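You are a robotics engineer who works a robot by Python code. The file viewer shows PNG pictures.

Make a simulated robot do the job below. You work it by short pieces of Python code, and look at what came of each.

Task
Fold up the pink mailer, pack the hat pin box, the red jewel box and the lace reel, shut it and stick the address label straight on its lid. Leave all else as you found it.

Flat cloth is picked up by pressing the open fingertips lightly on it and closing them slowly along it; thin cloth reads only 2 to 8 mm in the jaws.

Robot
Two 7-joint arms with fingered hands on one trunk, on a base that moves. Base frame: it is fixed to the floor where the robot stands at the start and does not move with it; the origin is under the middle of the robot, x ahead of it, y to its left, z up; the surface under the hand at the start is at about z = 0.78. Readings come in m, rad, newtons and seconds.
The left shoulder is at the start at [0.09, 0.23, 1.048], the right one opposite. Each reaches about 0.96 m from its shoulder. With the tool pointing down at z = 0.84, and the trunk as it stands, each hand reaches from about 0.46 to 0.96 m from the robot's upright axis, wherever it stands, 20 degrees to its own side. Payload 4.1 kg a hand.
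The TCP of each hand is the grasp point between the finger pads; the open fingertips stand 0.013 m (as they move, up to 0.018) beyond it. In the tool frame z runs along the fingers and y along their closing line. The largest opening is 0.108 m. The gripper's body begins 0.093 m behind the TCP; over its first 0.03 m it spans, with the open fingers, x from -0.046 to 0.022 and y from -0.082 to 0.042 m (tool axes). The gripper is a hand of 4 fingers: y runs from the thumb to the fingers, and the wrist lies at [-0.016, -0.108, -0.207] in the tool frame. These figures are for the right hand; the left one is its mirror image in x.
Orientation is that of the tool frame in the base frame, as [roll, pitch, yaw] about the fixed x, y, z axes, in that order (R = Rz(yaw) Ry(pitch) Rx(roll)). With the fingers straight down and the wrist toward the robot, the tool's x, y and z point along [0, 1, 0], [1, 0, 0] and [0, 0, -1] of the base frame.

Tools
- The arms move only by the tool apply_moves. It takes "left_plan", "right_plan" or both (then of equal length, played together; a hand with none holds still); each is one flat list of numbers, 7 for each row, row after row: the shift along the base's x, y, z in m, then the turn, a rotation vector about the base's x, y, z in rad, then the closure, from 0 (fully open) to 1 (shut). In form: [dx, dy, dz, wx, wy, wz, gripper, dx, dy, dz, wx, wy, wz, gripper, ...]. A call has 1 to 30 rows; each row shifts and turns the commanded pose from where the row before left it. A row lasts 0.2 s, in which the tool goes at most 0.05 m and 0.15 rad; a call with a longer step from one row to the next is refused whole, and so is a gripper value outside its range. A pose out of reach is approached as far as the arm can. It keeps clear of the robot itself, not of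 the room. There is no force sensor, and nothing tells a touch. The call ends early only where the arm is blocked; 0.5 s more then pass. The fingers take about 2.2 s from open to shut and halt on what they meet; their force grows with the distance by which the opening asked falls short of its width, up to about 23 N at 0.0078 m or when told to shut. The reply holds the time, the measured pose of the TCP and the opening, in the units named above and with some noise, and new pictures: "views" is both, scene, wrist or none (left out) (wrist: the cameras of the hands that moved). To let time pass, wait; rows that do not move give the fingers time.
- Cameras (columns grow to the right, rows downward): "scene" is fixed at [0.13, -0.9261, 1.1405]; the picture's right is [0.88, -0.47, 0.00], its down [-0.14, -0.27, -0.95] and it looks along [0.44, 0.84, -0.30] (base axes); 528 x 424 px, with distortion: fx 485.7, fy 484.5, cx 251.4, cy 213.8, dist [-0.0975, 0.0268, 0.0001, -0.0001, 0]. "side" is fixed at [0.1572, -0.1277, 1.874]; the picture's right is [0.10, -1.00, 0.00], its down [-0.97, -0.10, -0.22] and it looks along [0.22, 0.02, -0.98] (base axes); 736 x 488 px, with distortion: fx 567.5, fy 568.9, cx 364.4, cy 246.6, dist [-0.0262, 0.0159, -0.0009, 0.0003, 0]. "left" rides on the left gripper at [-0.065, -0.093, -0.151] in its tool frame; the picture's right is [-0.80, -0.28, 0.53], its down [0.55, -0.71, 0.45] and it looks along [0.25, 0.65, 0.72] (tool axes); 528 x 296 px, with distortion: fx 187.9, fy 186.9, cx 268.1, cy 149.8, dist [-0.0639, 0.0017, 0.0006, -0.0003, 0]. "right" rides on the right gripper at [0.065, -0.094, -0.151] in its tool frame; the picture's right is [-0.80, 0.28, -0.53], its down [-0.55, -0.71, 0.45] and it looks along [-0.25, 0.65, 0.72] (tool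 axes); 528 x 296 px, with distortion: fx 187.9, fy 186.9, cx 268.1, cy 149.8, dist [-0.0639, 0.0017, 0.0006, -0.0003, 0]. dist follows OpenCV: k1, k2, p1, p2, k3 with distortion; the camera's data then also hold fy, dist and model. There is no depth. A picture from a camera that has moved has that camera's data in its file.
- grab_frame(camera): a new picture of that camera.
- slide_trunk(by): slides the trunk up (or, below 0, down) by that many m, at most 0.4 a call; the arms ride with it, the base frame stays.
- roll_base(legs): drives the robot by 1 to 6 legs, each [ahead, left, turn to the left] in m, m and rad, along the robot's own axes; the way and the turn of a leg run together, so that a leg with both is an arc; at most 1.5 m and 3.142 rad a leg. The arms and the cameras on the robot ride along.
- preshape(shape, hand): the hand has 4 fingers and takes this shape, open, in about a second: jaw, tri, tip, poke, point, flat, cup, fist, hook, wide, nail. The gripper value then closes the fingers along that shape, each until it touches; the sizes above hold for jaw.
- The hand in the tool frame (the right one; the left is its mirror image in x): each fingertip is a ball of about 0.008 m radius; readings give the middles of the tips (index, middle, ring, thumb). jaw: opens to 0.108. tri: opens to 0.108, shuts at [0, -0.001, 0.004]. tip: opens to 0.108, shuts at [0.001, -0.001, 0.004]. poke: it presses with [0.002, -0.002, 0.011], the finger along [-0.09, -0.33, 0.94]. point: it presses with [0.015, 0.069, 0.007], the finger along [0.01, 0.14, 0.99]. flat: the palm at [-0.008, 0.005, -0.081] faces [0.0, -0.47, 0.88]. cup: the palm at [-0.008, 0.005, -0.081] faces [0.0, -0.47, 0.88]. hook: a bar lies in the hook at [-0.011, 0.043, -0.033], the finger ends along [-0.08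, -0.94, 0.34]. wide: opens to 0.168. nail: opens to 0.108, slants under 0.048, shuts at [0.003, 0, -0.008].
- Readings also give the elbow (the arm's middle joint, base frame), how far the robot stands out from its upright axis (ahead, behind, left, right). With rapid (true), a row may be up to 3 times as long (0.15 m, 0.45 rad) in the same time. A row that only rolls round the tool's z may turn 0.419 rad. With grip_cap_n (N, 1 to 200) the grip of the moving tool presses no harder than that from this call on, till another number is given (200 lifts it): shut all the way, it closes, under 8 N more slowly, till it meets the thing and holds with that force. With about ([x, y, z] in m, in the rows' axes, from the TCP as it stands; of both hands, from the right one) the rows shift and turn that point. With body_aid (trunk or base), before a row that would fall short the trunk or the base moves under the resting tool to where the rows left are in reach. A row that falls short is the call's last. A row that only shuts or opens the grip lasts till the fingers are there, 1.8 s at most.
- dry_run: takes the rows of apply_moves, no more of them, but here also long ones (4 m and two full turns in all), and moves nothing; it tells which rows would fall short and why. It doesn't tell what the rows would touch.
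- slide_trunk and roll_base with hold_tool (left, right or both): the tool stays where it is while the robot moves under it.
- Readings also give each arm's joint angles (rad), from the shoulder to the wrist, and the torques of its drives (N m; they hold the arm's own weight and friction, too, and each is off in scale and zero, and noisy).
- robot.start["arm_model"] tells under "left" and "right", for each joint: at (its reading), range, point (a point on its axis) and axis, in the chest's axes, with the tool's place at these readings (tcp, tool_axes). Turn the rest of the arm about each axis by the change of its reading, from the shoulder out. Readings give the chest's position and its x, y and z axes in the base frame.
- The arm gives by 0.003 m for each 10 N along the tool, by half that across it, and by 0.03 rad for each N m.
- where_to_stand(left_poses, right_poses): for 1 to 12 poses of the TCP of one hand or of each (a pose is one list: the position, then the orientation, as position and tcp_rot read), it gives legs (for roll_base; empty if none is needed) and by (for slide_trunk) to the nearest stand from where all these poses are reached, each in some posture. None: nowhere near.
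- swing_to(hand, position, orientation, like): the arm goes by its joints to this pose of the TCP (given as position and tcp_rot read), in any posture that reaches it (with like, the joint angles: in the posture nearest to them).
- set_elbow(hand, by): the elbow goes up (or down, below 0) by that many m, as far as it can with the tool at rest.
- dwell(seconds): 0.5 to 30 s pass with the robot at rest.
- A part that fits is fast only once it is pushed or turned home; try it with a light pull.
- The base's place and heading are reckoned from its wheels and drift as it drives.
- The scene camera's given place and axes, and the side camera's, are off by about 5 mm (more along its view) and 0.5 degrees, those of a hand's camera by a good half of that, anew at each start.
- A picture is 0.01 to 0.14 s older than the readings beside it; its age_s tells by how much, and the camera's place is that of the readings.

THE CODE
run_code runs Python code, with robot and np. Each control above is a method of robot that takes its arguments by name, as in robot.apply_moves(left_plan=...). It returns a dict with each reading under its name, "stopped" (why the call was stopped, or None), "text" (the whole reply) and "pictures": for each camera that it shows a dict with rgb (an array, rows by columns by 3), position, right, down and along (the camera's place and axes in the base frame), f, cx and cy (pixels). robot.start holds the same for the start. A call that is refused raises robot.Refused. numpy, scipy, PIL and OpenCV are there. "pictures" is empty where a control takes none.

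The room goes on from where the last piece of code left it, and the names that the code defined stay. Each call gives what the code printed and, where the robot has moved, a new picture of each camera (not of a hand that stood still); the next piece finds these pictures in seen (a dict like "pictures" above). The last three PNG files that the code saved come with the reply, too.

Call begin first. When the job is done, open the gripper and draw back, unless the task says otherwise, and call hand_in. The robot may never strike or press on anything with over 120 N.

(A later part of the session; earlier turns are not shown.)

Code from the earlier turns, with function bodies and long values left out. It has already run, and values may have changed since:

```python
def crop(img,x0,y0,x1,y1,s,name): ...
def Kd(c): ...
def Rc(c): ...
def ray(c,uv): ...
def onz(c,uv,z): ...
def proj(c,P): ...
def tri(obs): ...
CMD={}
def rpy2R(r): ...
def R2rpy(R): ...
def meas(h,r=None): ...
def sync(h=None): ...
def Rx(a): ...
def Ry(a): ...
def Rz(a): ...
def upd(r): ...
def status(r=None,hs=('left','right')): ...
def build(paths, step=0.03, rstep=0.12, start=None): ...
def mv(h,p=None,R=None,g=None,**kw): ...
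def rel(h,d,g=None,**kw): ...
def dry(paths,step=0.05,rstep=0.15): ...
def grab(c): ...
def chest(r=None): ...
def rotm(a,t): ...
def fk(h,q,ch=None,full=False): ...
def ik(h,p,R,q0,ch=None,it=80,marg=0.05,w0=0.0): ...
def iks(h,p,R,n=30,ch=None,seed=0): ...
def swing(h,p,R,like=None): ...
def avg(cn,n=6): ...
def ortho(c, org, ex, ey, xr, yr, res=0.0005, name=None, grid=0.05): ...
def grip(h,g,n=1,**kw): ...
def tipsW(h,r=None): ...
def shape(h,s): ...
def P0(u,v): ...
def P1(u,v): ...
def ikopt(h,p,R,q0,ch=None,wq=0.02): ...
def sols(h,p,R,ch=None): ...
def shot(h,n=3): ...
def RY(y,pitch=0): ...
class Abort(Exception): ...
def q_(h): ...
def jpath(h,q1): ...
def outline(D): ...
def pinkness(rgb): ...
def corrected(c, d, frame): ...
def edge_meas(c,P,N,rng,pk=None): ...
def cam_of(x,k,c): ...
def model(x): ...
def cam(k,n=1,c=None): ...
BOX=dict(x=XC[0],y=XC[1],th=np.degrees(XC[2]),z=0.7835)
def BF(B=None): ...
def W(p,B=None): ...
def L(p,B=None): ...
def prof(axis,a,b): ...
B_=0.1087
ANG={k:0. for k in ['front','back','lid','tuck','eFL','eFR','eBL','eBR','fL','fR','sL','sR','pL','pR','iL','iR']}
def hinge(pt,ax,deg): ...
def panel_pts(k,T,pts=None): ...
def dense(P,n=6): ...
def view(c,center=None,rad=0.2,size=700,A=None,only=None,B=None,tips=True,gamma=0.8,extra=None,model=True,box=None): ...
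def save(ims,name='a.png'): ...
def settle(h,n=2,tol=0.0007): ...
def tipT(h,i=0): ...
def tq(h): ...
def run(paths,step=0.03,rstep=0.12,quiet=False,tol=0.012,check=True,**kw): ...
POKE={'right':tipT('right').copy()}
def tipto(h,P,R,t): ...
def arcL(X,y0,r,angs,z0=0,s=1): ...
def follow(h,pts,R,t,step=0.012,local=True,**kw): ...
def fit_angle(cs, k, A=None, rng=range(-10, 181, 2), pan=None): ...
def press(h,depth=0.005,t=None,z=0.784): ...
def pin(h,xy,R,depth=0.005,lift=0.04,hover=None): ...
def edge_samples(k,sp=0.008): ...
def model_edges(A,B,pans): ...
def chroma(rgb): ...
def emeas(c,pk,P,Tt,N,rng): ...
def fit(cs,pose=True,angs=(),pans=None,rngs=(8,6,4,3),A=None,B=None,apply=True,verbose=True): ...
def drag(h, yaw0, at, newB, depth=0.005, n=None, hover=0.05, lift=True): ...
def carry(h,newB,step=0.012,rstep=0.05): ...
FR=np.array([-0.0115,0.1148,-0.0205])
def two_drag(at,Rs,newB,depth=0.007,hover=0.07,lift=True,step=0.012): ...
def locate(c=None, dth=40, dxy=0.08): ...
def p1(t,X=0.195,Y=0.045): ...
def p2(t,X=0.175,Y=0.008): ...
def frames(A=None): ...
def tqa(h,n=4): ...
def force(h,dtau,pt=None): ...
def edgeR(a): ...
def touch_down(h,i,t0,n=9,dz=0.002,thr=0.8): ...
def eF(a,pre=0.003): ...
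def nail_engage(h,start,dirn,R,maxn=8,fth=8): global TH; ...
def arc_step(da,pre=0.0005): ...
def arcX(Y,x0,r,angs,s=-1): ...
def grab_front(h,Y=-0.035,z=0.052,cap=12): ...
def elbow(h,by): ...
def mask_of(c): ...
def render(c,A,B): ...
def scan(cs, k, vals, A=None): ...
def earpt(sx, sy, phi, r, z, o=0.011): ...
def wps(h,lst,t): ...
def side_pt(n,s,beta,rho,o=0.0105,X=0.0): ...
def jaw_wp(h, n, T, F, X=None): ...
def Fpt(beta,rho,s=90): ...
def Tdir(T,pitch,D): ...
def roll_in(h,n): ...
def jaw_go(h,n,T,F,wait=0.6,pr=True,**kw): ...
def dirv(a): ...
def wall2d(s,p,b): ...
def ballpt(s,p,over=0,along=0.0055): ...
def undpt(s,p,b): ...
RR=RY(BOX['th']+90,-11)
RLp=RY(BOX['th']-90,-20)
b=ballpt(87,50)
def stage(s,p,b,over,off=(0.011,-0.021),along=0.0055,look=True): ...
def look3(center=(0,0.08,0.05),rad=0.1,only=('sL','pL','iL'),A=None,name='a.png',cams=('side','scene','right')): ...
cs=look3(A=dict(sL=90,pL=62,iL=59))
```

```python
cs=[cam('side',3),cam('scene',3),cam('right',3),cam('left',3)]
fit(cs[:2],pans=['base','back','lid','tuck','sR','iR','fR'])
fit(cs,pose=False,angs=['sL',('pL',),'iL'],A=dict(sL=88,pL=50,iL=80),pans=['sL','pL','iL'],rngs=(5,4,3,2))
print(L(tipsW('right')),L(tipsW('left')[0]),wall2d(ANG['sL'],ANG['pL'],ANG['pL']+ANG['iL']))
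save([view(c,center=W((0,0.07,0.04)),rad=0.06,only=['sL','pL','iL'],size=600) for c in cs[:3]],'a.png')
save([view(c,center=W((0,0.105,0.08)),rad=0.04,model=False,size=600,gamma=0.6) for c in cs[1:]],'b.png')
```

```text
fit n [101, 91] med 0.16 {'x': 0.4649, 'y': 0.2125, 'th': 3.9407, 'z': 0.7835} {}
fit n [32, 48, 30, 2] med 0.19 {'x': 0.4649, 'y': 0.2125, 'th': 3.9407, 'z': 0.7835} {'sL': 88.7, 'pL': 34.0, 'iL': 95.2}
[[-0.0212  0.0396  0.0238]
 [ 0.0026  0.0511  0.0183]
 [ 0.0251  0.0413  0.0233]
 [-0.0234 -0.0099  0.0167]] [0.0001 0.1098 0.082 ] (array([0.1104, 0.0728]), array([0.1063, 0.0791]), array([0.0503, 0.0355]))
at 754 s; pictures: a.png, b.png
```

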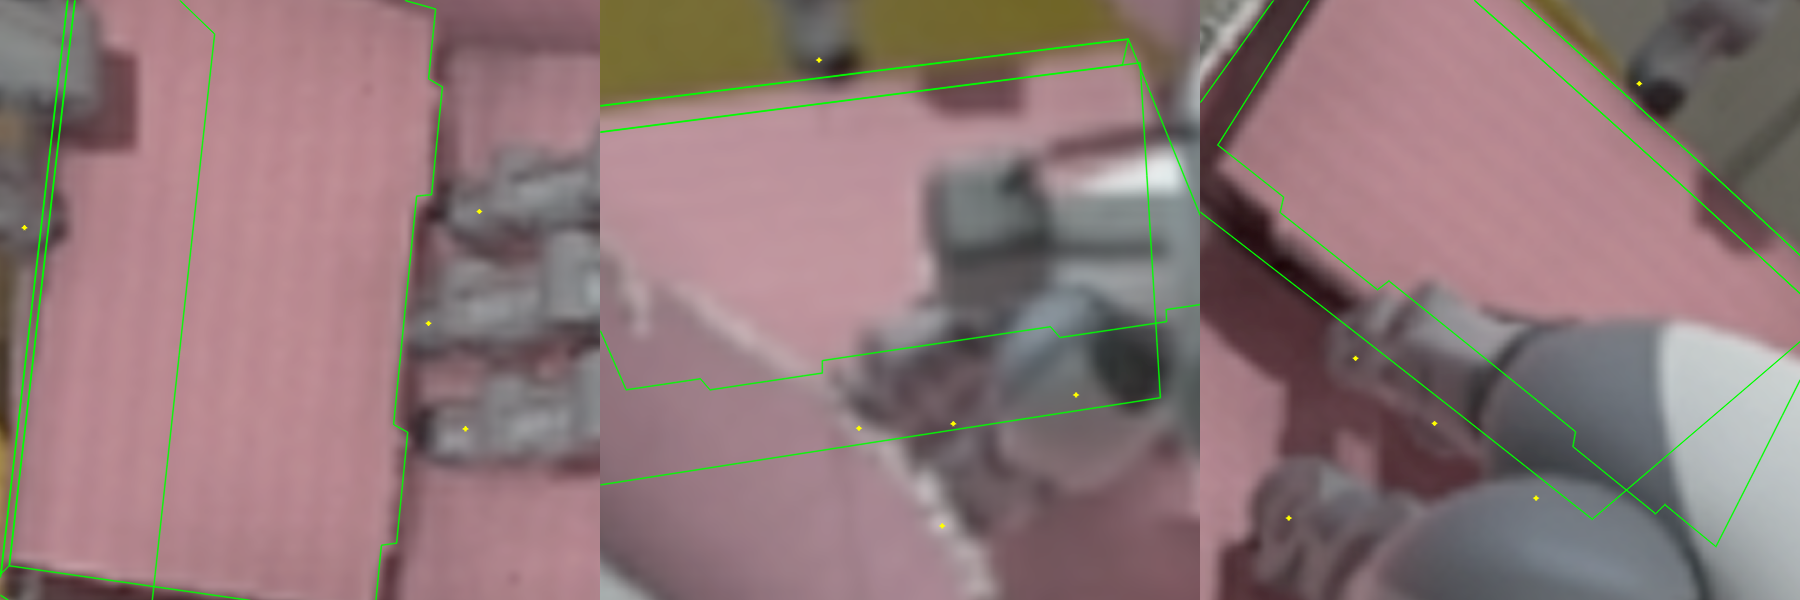

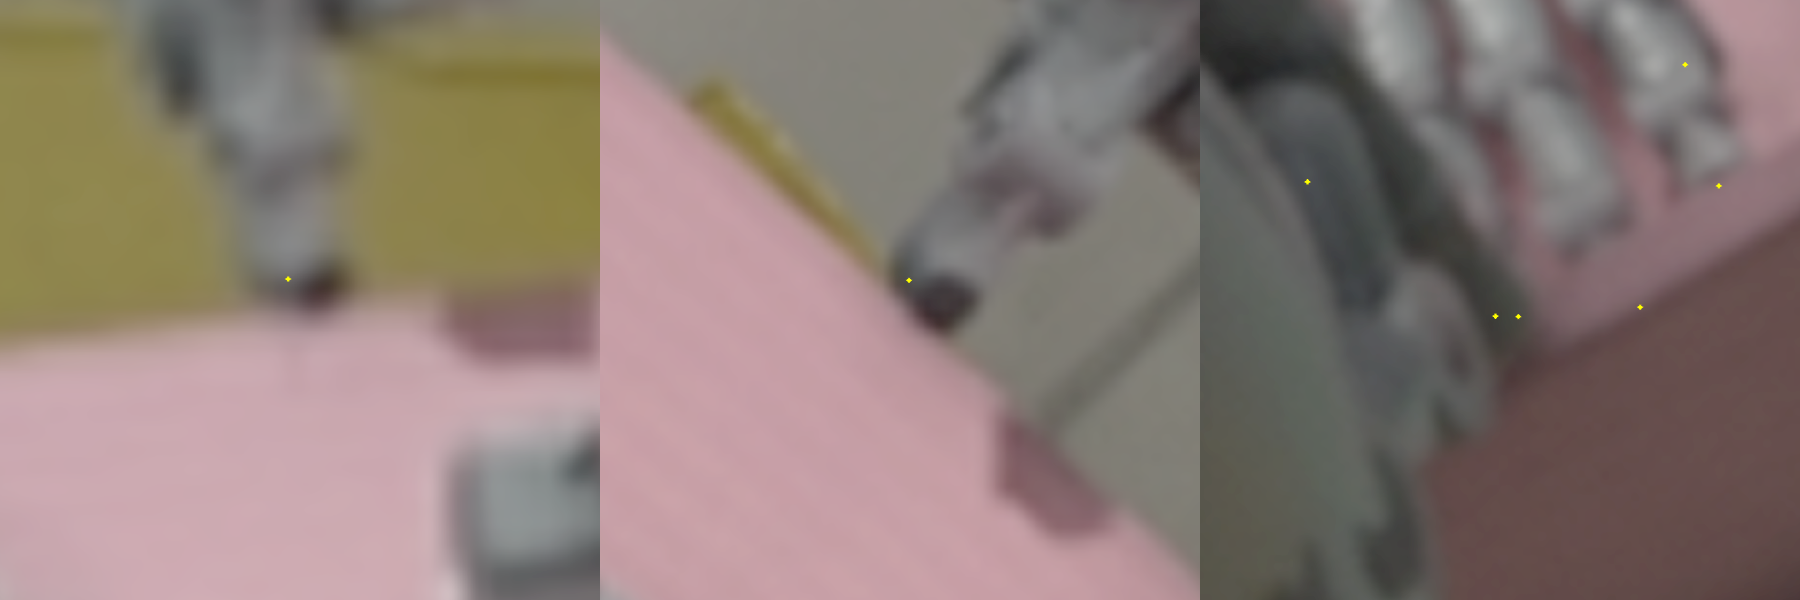

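```python
follow('right',[(0.002,0.052,0.0165),(0.002,0.065,0.0165)],RR,FR,step=0.004,quiet=True); settle('right')
cs1=[cam('side',2),cam('scene',2),cam('right',3)]
fit(cs1[:2],pans=['base','back','lid','tuck','sR','iR','fR'])
follow('right',[(0.002,0.060,0.024),(0.002,0.056,0.031)],RR,FR,step=0.004,quiet=True)
cs=[cam('side',2),cam('scene',2),cam('right',3)]
fit(cs[:2],pans=['base','back','lid','tuck','sR','iR','fR'])
save([view(c,center=W((0,0.07,0.05)),rad=0.08,only=['sL','pL','iL'],size=600) for c in cs1[:3]],'a.png')
save([view(c,center=W((0,0.07,0.05)),rad=0.08,only=['sL','pL','iL'],size=600) for c in cs[:3]],'b.png')
print(L(tipsW('right')))
```

```text
fit n [101, 74] med 0.14 {'x': 0.4634, 'y': 0.2214, 'th': 3.3605, 'z': 0.7835} {}
fit n [99, 58] med 0.13 {'x': 0.4634, 'y': 0.2263, 'th': 2.8964, 'z': 0.7835} {}
[[-0.0221  0.0384  0.0346]
 [ 0.0013  0.0525  0.031 ]
 [ 0.0243  0.0417  0.0334]
 [-0.0236 -0.0108  0.0279]]
at 758 s; pictures: scene, right, side, a.png, b.png
```

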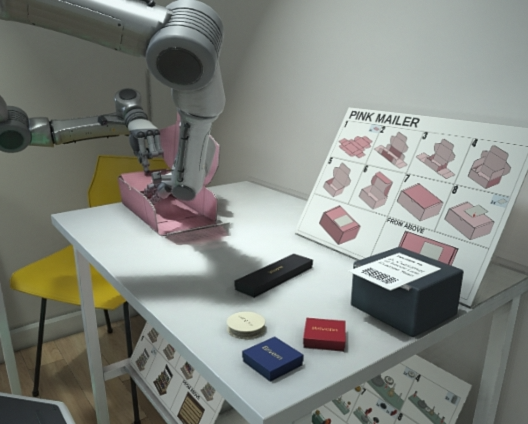

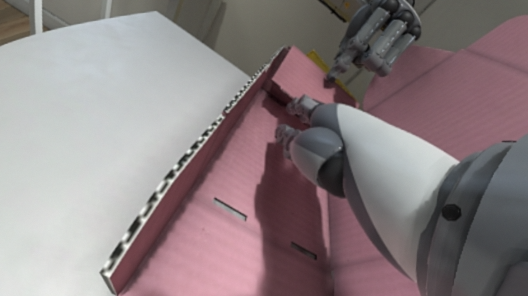

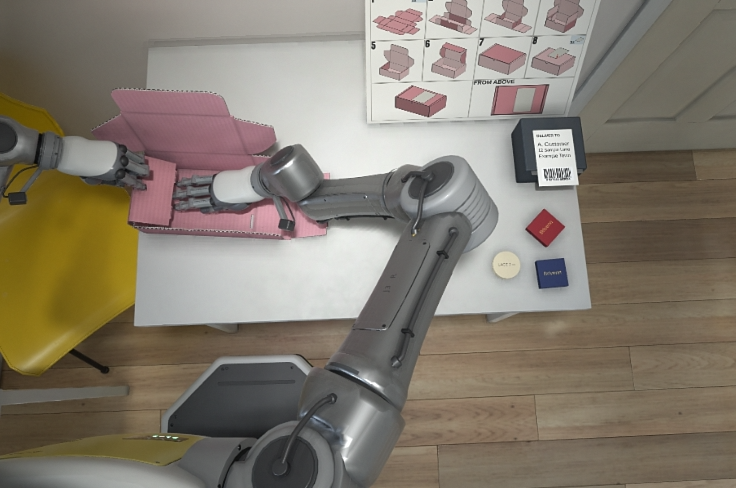

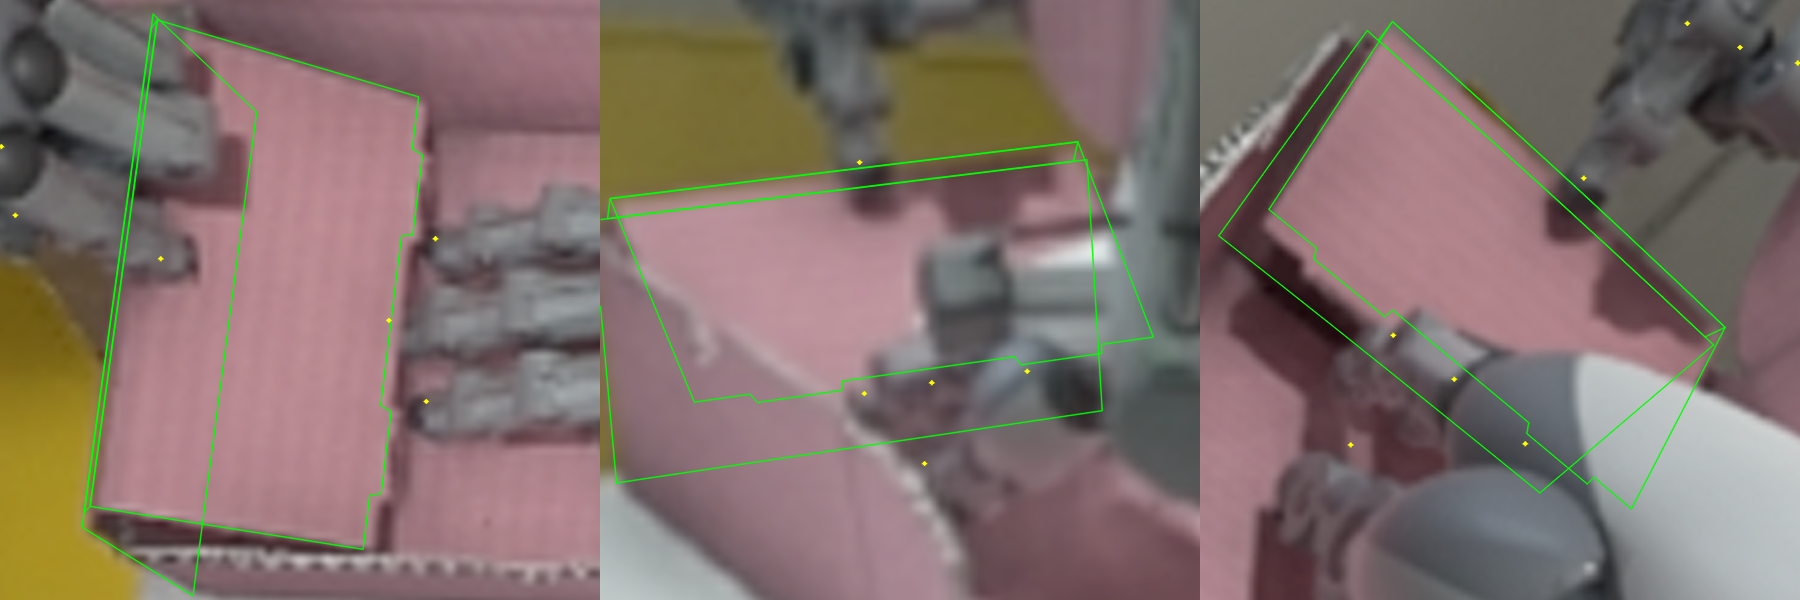

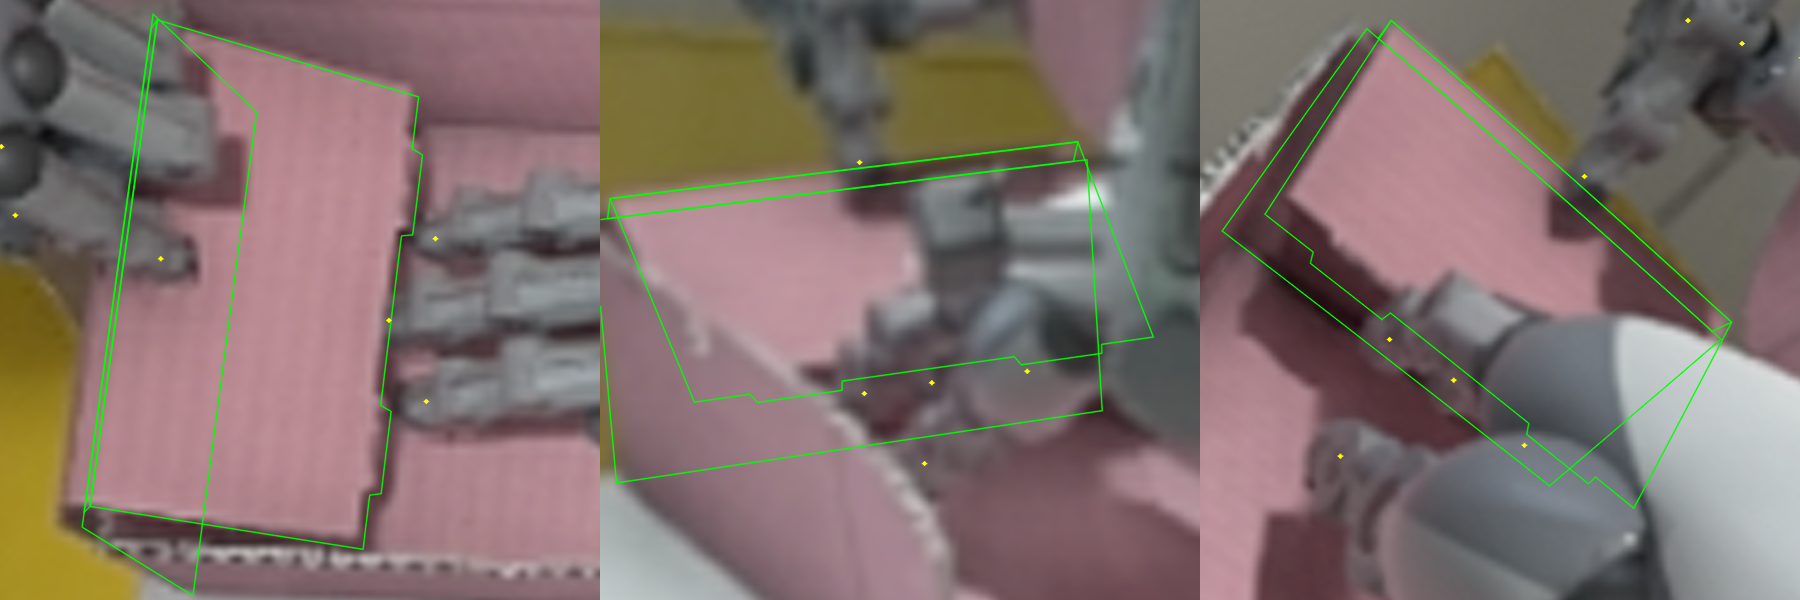

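```python
fit(cs,pose=False,angs=['sL',('pL','iL')],A=dict(sL=82,pL=65,iL=65),pans=['sL','pL','iL'],rngs=(5,4,3,2))
RLp=RY(BOX['th']-90,-25)
follow('left',[(0,0.098,0.092),(0,0.135,0.092),(0,0.137,0.075)],RLp,POKE['left'],step=0.015,quiet=True); settle('left')
follow('left',[(0,0.124,0.075),(0,0.117,0.075)],RLp,POKE['left'],step=0.003,quiet=True)
cs=[cam('side',2),cam('scene',2),cam('right',3),cam('left',3)]
fit(cs[:2],pans=['base','back','lid','tuck','sR','iR','fR'])
fit(cs[:3],pose=False,angs=['sL',('pL','iL')],pans=['sL','pL','iL'],rngs=(5,4,3,2))
save([view(c,center=W((0,0.07,0.05)),rad=0.08,only=['sL','pL','iL'],size=600) for c in cs[:3]],'b.png')
print(L(tipsW('right')),L(tipsW('left')[0]),wall2d(ANG['sL'],ANG['pL'],ANG['pL']+ANG['iL']))
```

```text
fit n [24, 28, 32] med 0.15 {'x': 0.4634, 'y': 0.2263, 'th': 2.8964, 'z': 0.7835} {'sL': 82.8, 'pL': 47.2, 'iL': 47.2}
fit n [98, 72] med 0.23 {'x': 0.4654, 'y': 0.2206, 'th': 3.6799, 'z': 0.7835} {}
fit n [48, 31, 15] med 0.14 {'x': 0.4654, 'y': 0.2206, 'th': 3.6799, 'z': 0.7835} {'sL': 83.4, 'pL': 33.9, 'iL': 33.9}
[[-0.0229  0.0444  0.0339]
 [ 0.0002  0.0561  0.0281]
 [ 0.0235  0.0475  0.032 ]
 [-0.0252 -0.0047  0.0273]] [-0.0005  0.1253  0.0748] (array([0.1171, 0.0723]), array([0.1137, 0.079 ]), array([0.0516, 0.1133]))
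at 762 s; pictures: scene, left, side, b.png
```

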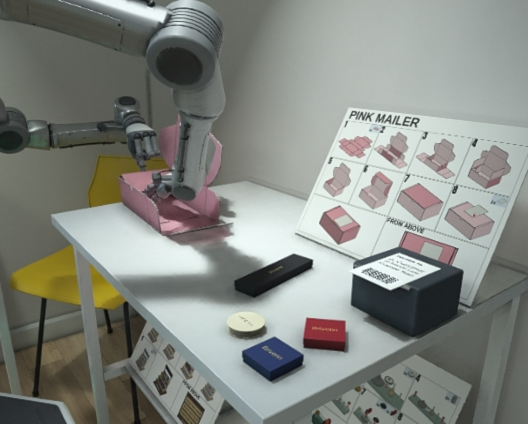

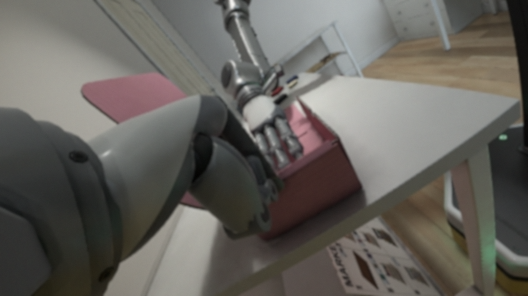

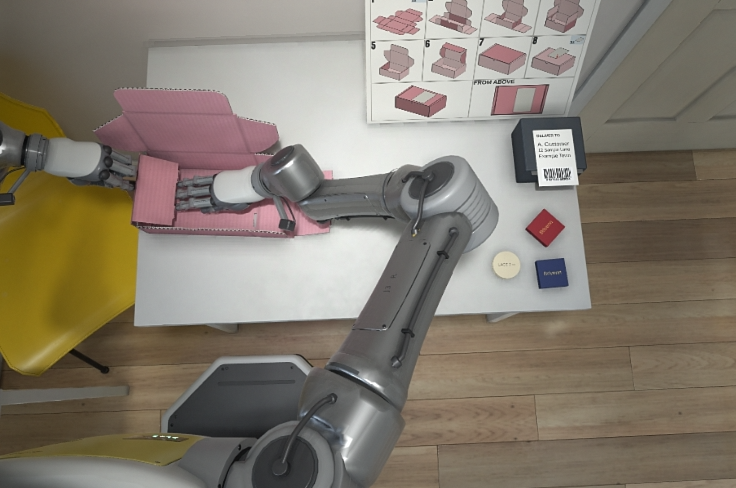

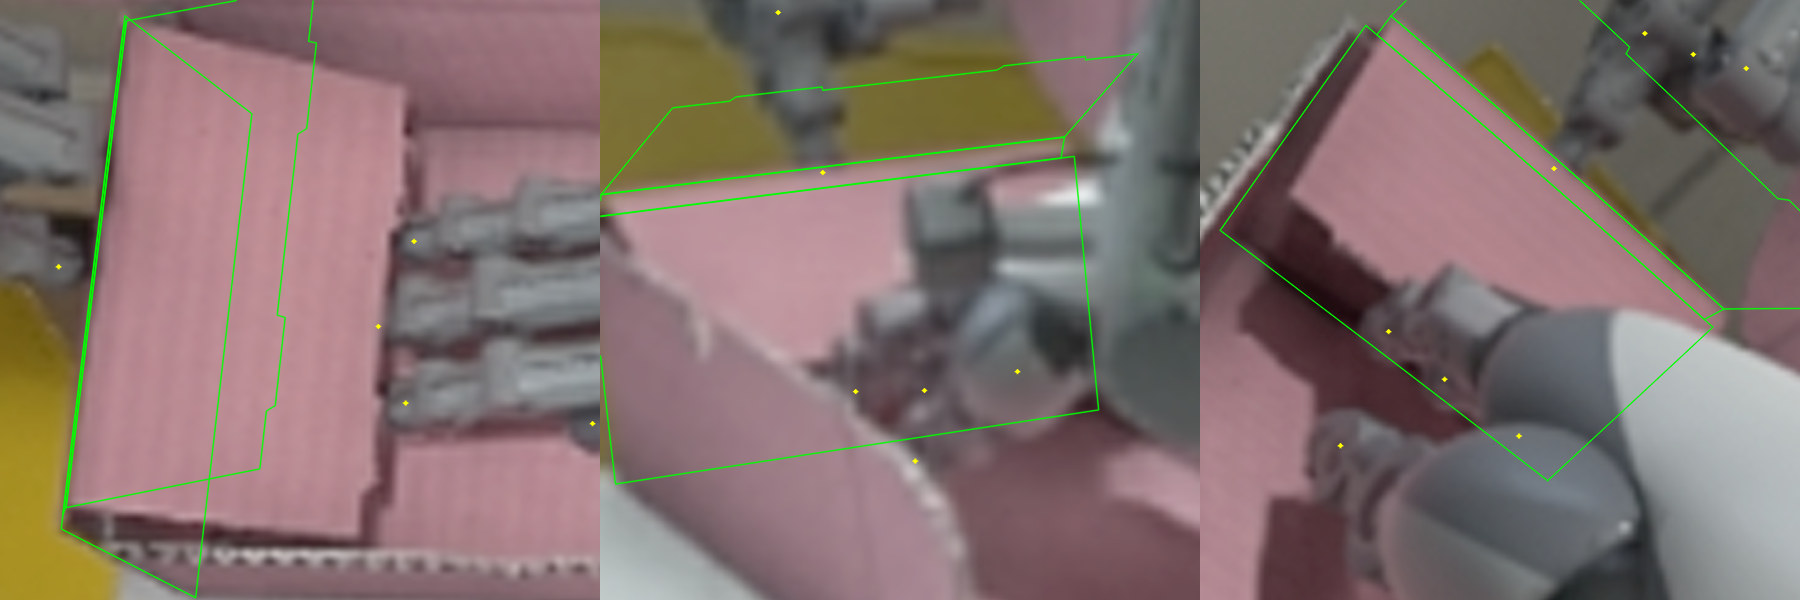

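```python
ANG.update(sL=84,pL=38,iL=86)
follow('right',[(0.001,0.051,0.04),(0.001,0.047,0.05)],RR,FR,step=0.004,quiet=True)
cs=[cam('side',2),cam('scene',2),cam('right',3),cam('left',3)]
fit(cs[:2],pans=['base','back','lid','tuck','sR','iR','fR'])
ANG.update(sL=84,pL=35,iL=75)
fit(cs[:3],pose=False,angs=['sL','pL','iL'],pans=['sL','pL','iL'],rngs=(6,5,4,3,2))
save([view(c,center=W((0,0.07,0.05)),rad=0.1,only=['sL','pL','iL','base'],size=600) for c in cs[:3]],'b.png')
print(L(tipsW('right')),L(tipsW('left')[0]),wall2d(ANG['sL'],ANG['pL'],ANG['pL']+ANG['iL']))
```

```text
fit n [101, 72] med 0.19 {'x': 0.4685, 'y': 0.2023, 'th': 4.3194, 'z': 0.7835} {}
fit n [54, 28, 32] med 0.10 {'x': 0.4685, 'y': 0.2023, 'th': 4.3194, 'z': 0.7835} {'sL': 72.5, 'pL': 34.9, 'iL': 87.8}
[[-0.0221  0.0516  0.0529]
 [ 0.0008  0.0668  0.0522]
 [ 0.0243  0.0541  0.0518]
 [-0.0249  0.0025  0.0462]] [-0.0013  0.1389  0.0742] (array([0.1306, 0.0694]), array([0.1284, 0.0766]), array([0.0598, 0.0581]))
at 764 s; pictures: scene, right, side, b.png
```

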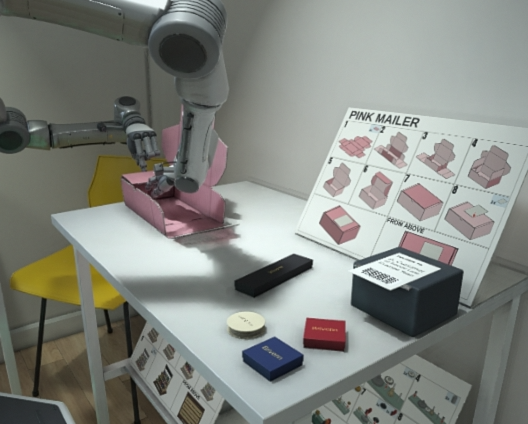

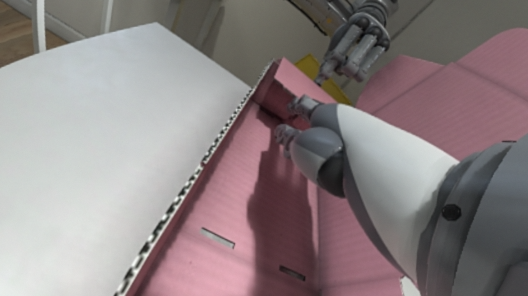

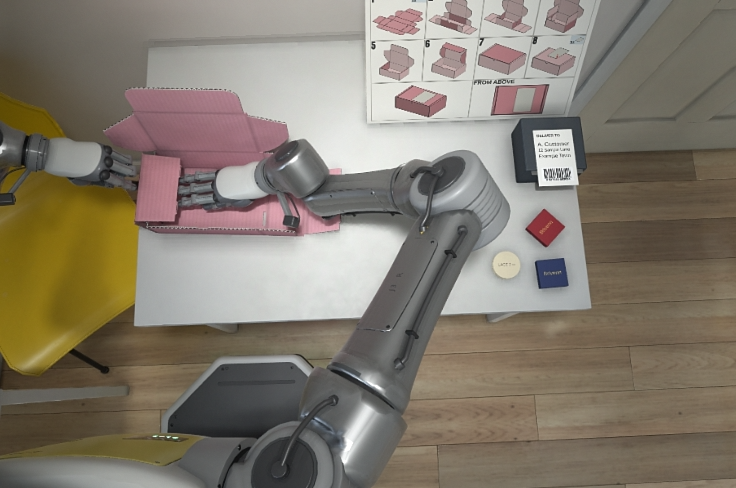

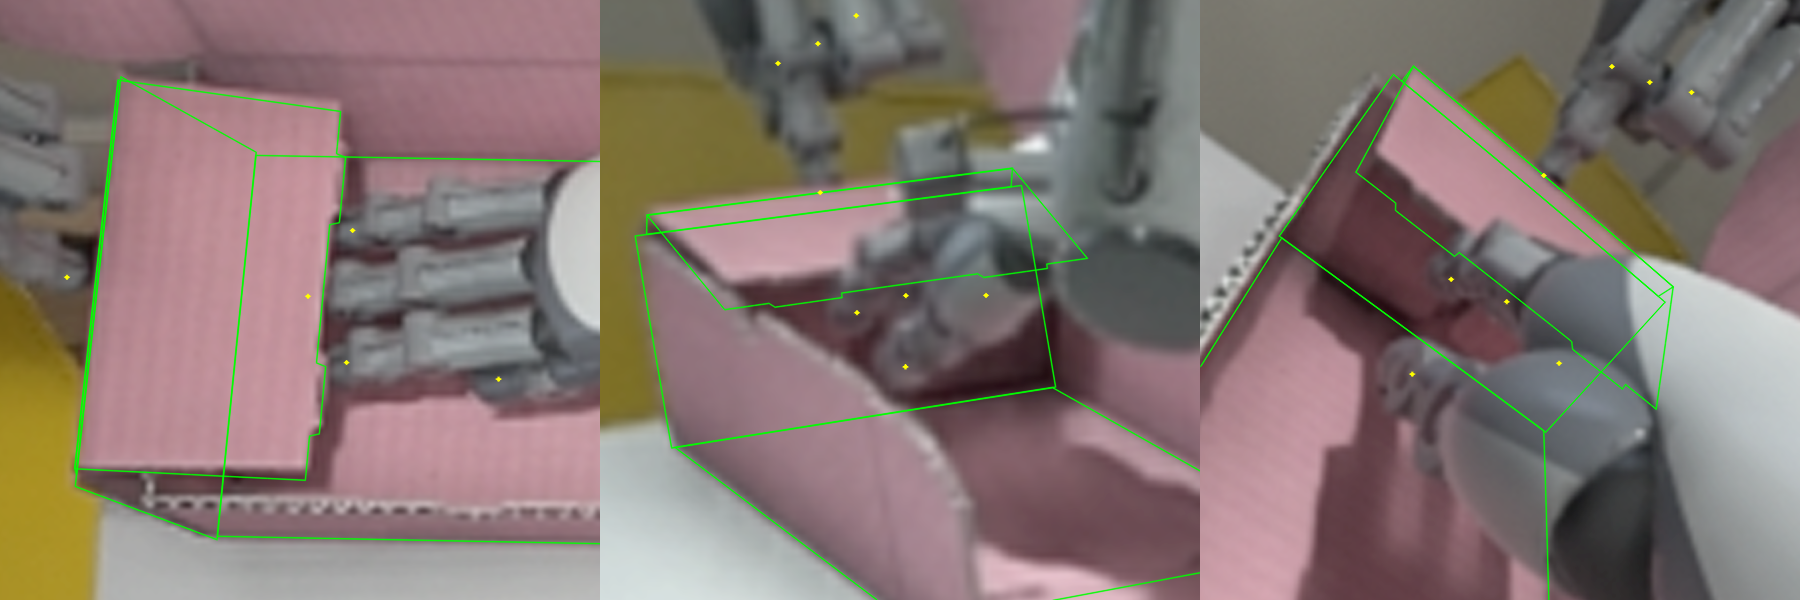

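```python
c=cam('left',3)
save([view(c,center=W((-0.03,0.11,0.06)),rad=0.08,model=False,gamma=0.6)],'b.png')
```

```text
at 764 s; pictures: b.png
```

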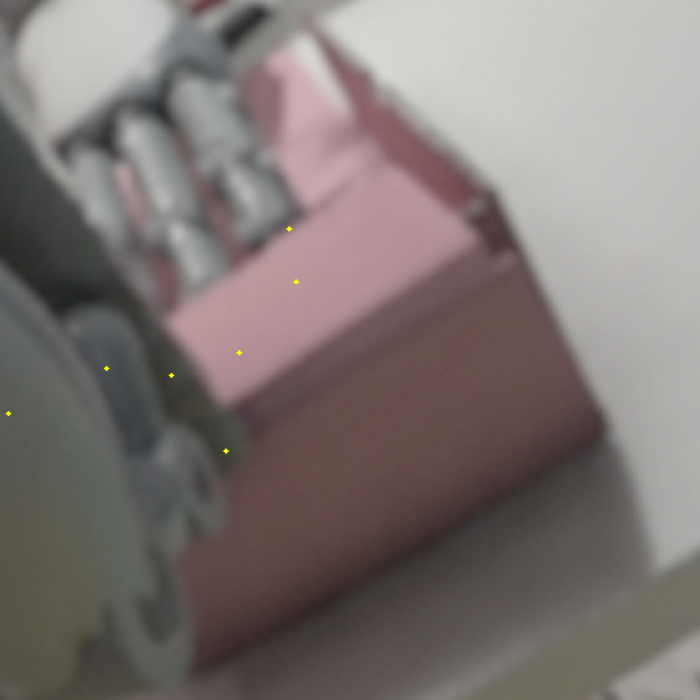

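```python
h='left'
RLp=RY(BOX['th']-90,-22)
follow(h,[(0,0.142,0.078),(0,0.140,0.094),(0,0.1305,0.094)],RLp,POKE[h],step=0.01,quiet=True); settle(h)
cs=[cam('side',2),cam('scene',2),cam('right',3),cam('left',3)]
fit(cs[:2],pans=['base','back','lid','tuck','sR','iR','fR'])
fit(cs[:3],pose=False,angs=['sL','pL','iL'],pans=['sL','pL','iL'],rngs=(4,3,2))
hp,hi,e=wall2d(ANG['sL'],ANG['pL'],ANG['pL']+ANG['iL']); print(hp,hi,e)
follow(h,[(0,hi[0]+0.003,0.091)],RLp,POKE[h],step=0.01,quiet=True); settle(h)
t0=tipT(h); tau0=tqa(h,2)
for k in range(7):
    rel(h,(0,0,-0.002),quiet=True,check=False); tau=tqa(h,1)
    pm,Rm=meas(h); print(k,L(CMD[h][0]+CMD[h][1]@POKE[h]),'zerr %.1f'%((pm[2]-CMD[h][0][2])*1000),((tipT(h)-t0)*1000).round(1),force(h,tau-tau0).round(1))
    if pm[2]-CMD[h][0][2]>0.003: break
cs=look3(center=(0,0.09,0.06),rad=0.08,cams=('side','right','left'))
```

```text
fit n [103, 72] med 0.14 {'x': 0.4681, 'y': 0.2032, 'th': 4.4829, 'z': 0.7835} {}
fit n [55, 30, 37] med 0.06 {'x': 0.4681, 'y': 0.2032, 'th': 4.4829, 'z': 0.7835} {'sL': 72.0, 'pL': 37.5, 'iL': 80.5}
[0.1312 0.0692] [0.1287 0.0763] [0.0588 0.064 ]
0 [0.     0.1317 0.089 ] zerr -1.2 [0. 0. 0.] [-0.2 -0.3 -0.1]
1 [0.     0.1317 0.087 ] zerr -0.6 [0. 0. 0.] [ 0.3 -0.4  0.1]
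2 [0.     0.1317 0.085 ] zerr -1.1 [0. 0. 0.] [-0.3 -0.9 -0.4]
3 [0.     0.1317 0.083 ] zerr -1.4 [0. 0. 0.] [-0.3  0.2  0.5]
4 [0.     0.1317 0.081 ] zerr 0.5 [0. 0. 0.] [-0.6 -0.4  3.4]
5 [0.     0.1317 0.079 ] zerr 2.5 [-1.7 -1.7 -0.7] [-1.2 -0.8  5. ]
6 [0.     0.1317 0.077 ] zerr 4.2 [-0.3  0.  -1.1] [-3.3  2.8  9.6]
at 776 s; pictures: scene, left, side, a.png
```

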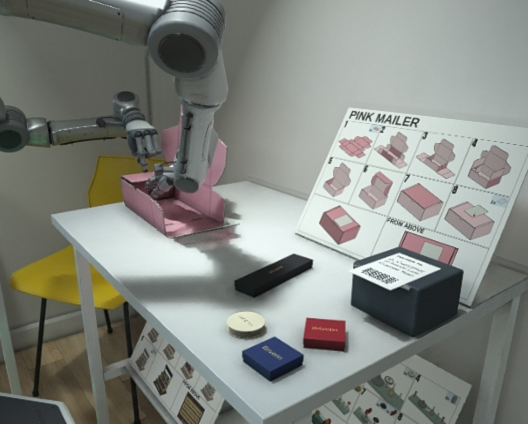

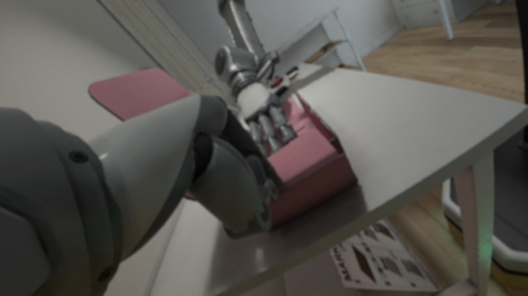

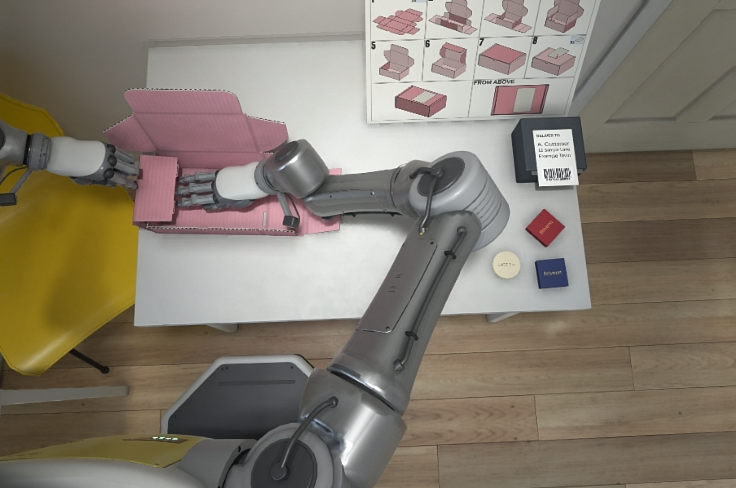

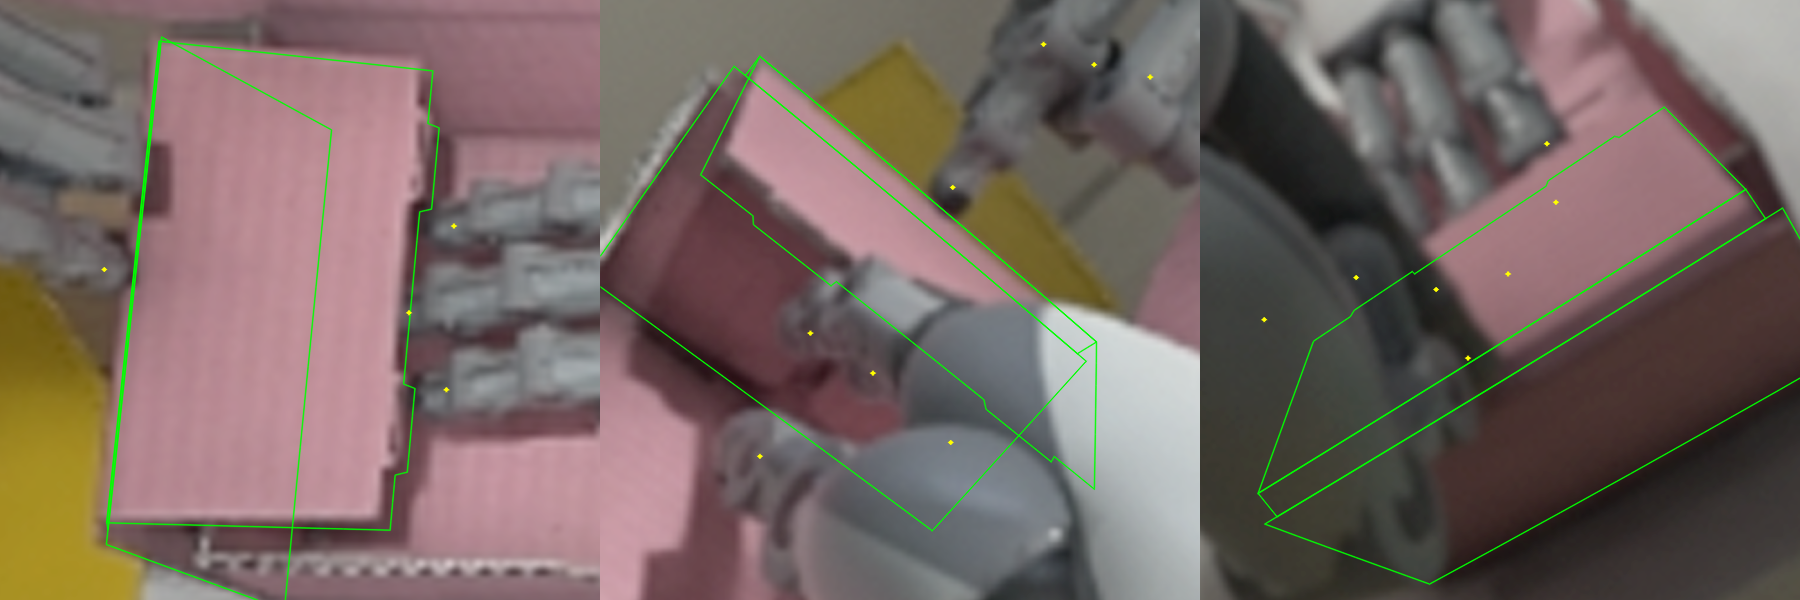

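```python
def st2(ang,rad,rt):
    bl=np.array([B_,0])+rad*dirv(ang)
    run({'left':[(tipto('left',W((0,bl[0],bl[1])),RLp,POKE['left']),RLp)],'right':[(tipto('right',W((0.001,rt[0],rt[1])),RR,FR),RR)]},step=0.003,quiet=True,tol=0.025)
    tau=tqa('left',1)
    pm,Rm=meas('left'); print('ball cmd',bl.round(4),'meas',L(pm+Rm@POKE['left']),'tip',L(tipsW('left')[0]),'F',force('left',tau-tau0).round(1),'| R',L(tipsW('right')[1]))
st2(79,0.080,(0.062,0.049))
st2(85,0.080,(0.057,0.046))
cs=[cam('side',2),cam('scene',2),cam('right',3),cam('left',3)]
fit(cs[:2],pans=['base','back','lid','tuck','sR','iR','fR'])
ANG.update(sL=80,pL=45,iL=68)
fit(cs[:3],pose=False,angs=['sL','pL','iL'],pans=['sL','pL','iL'],rngs=(6,4,3,2))
save([view(c,center=W((0,0.09,0.06)),rad=0.08,only=['sL','pL','iL'],size=600) for c in (cs[0],cs[2],cs[3])],'b.png')
```

```text
ball cmd [0.124  0.0785] meas [-0.0003  0.1259  0.0818] tip [0.0012 0.1249 0.0813] F [-0.8  1.5 10.1] | R [0.0018 0.0606 0.0468]
ball cmd [0.1157 0.0797] meas [0.0009 0.1154 0.0824] tip [0.002  0.1152 0.0816] F [-0.1  2.2  6. ] | R [0.0025 0.0554 0.0433]
fit n [72, 73] med 0.22 {'x': 0.4678, 'y': 0.2095, 'th': 4.2602, 'z': 0.7835} {}
fit n [27, 30, 32] med 0.11 {'x': 0.4678, 'y': 0.2095, 'th': 4.2602, 'z': 0.7835} {'sL': 84.6, 'pL': 45.3, 'iL': 61.7}
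at 779 s; pictures: scene, right, left, side, b.png
```

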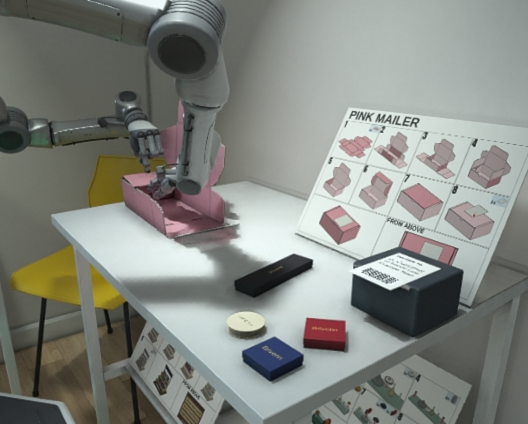

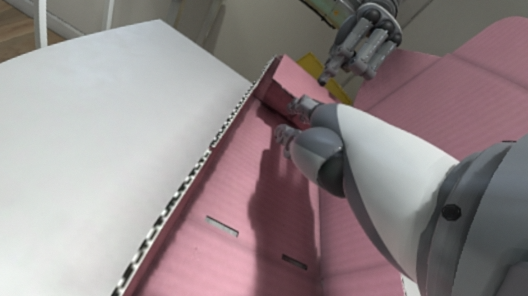

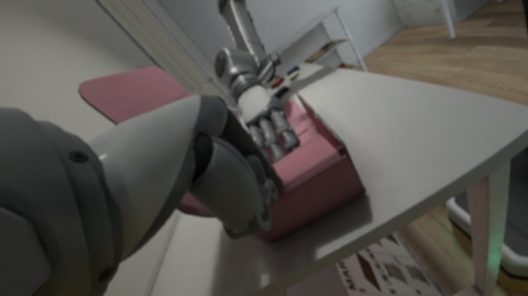

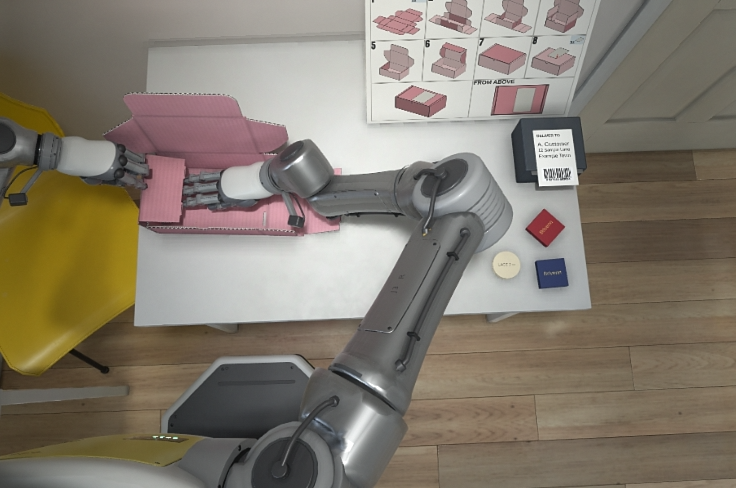

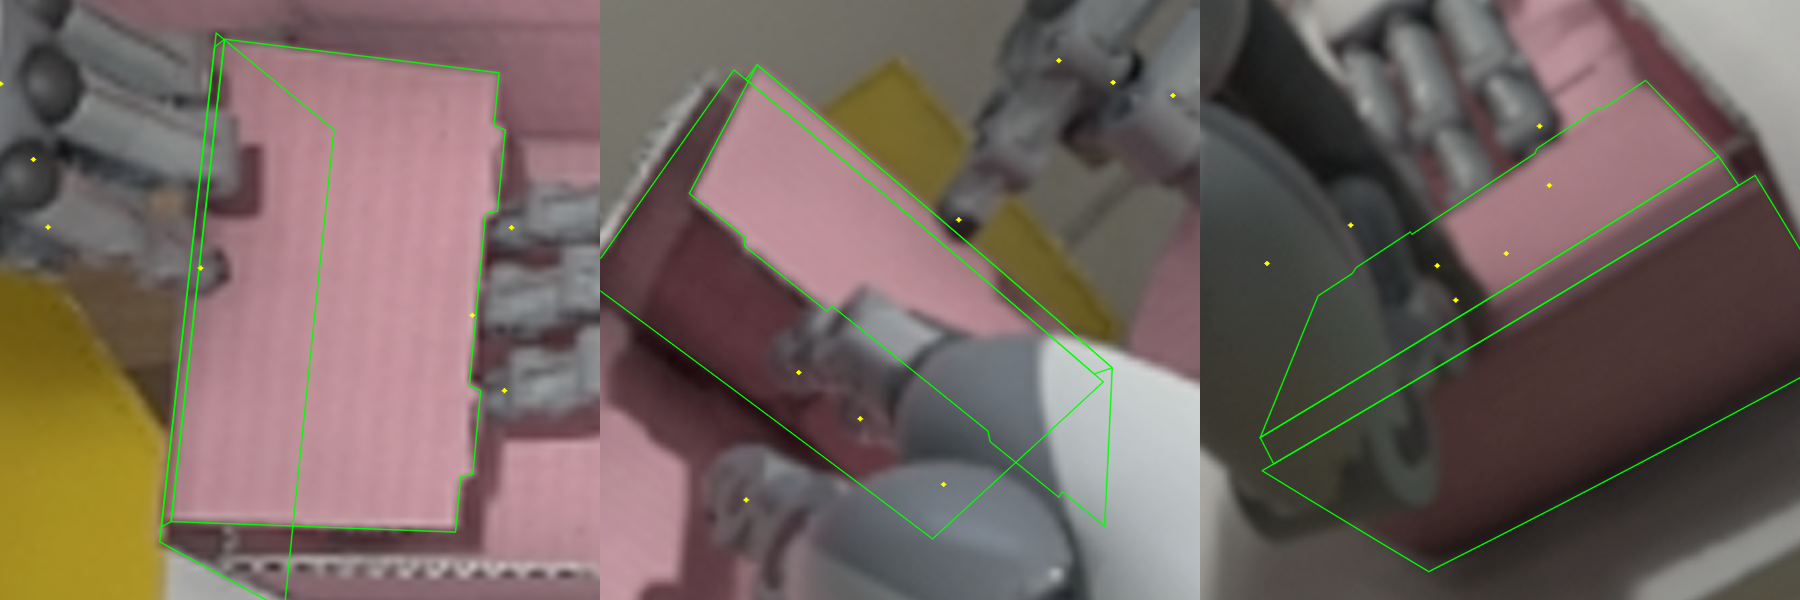

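```python
BOX.update(x=0.4681,y=0.2032,th=4.48)
fit(cs[:2],pans=['base','back','lid','tuck','sR','iR','fR','eBR'],angs=['back','lid'],rngs=(5,4,3))
fit(cs[:3],pose=False,angs=['sL','pL','iL'],pans=['sL','pL','iL'],rngs=(6,4,3,2))
print(wall2d(ANG['sL'],ANG['pL'],ANG['pL']+ANG['iL']))
save([view(c,rad=0.22) for c in cs[:2]],'b.png')
save([view(cs[2],center=W((0,0.08,0.06)),rad=0.08,model=False,gamma=0.5),view(cs[1],center=W((0,0.08,0.06)),rad=0.08,model=False,gamma=0.6)],'c.png')
```

```text
fit n [97, 85] med 0.14 {'x': 0.4683, 'y': 0.2027, 'th': 4.5208, 'z': 0.7835} {'back': 87.6, 'lid': -2.7}
fit n [27, 30, 35] med 0.13 {'x': 0.4683, 'y': 0.2027, 'th': 4.5208, 'z': 0.7835} {'sL': 78.9, 'pL': 41.3, 'iL': 68.6}
(array([0.1227, 0.0714]), array([0.119 , 0.0779]), array([0.0488, 0.0672]))
at 779 s; pictures: b.png, c.png
```

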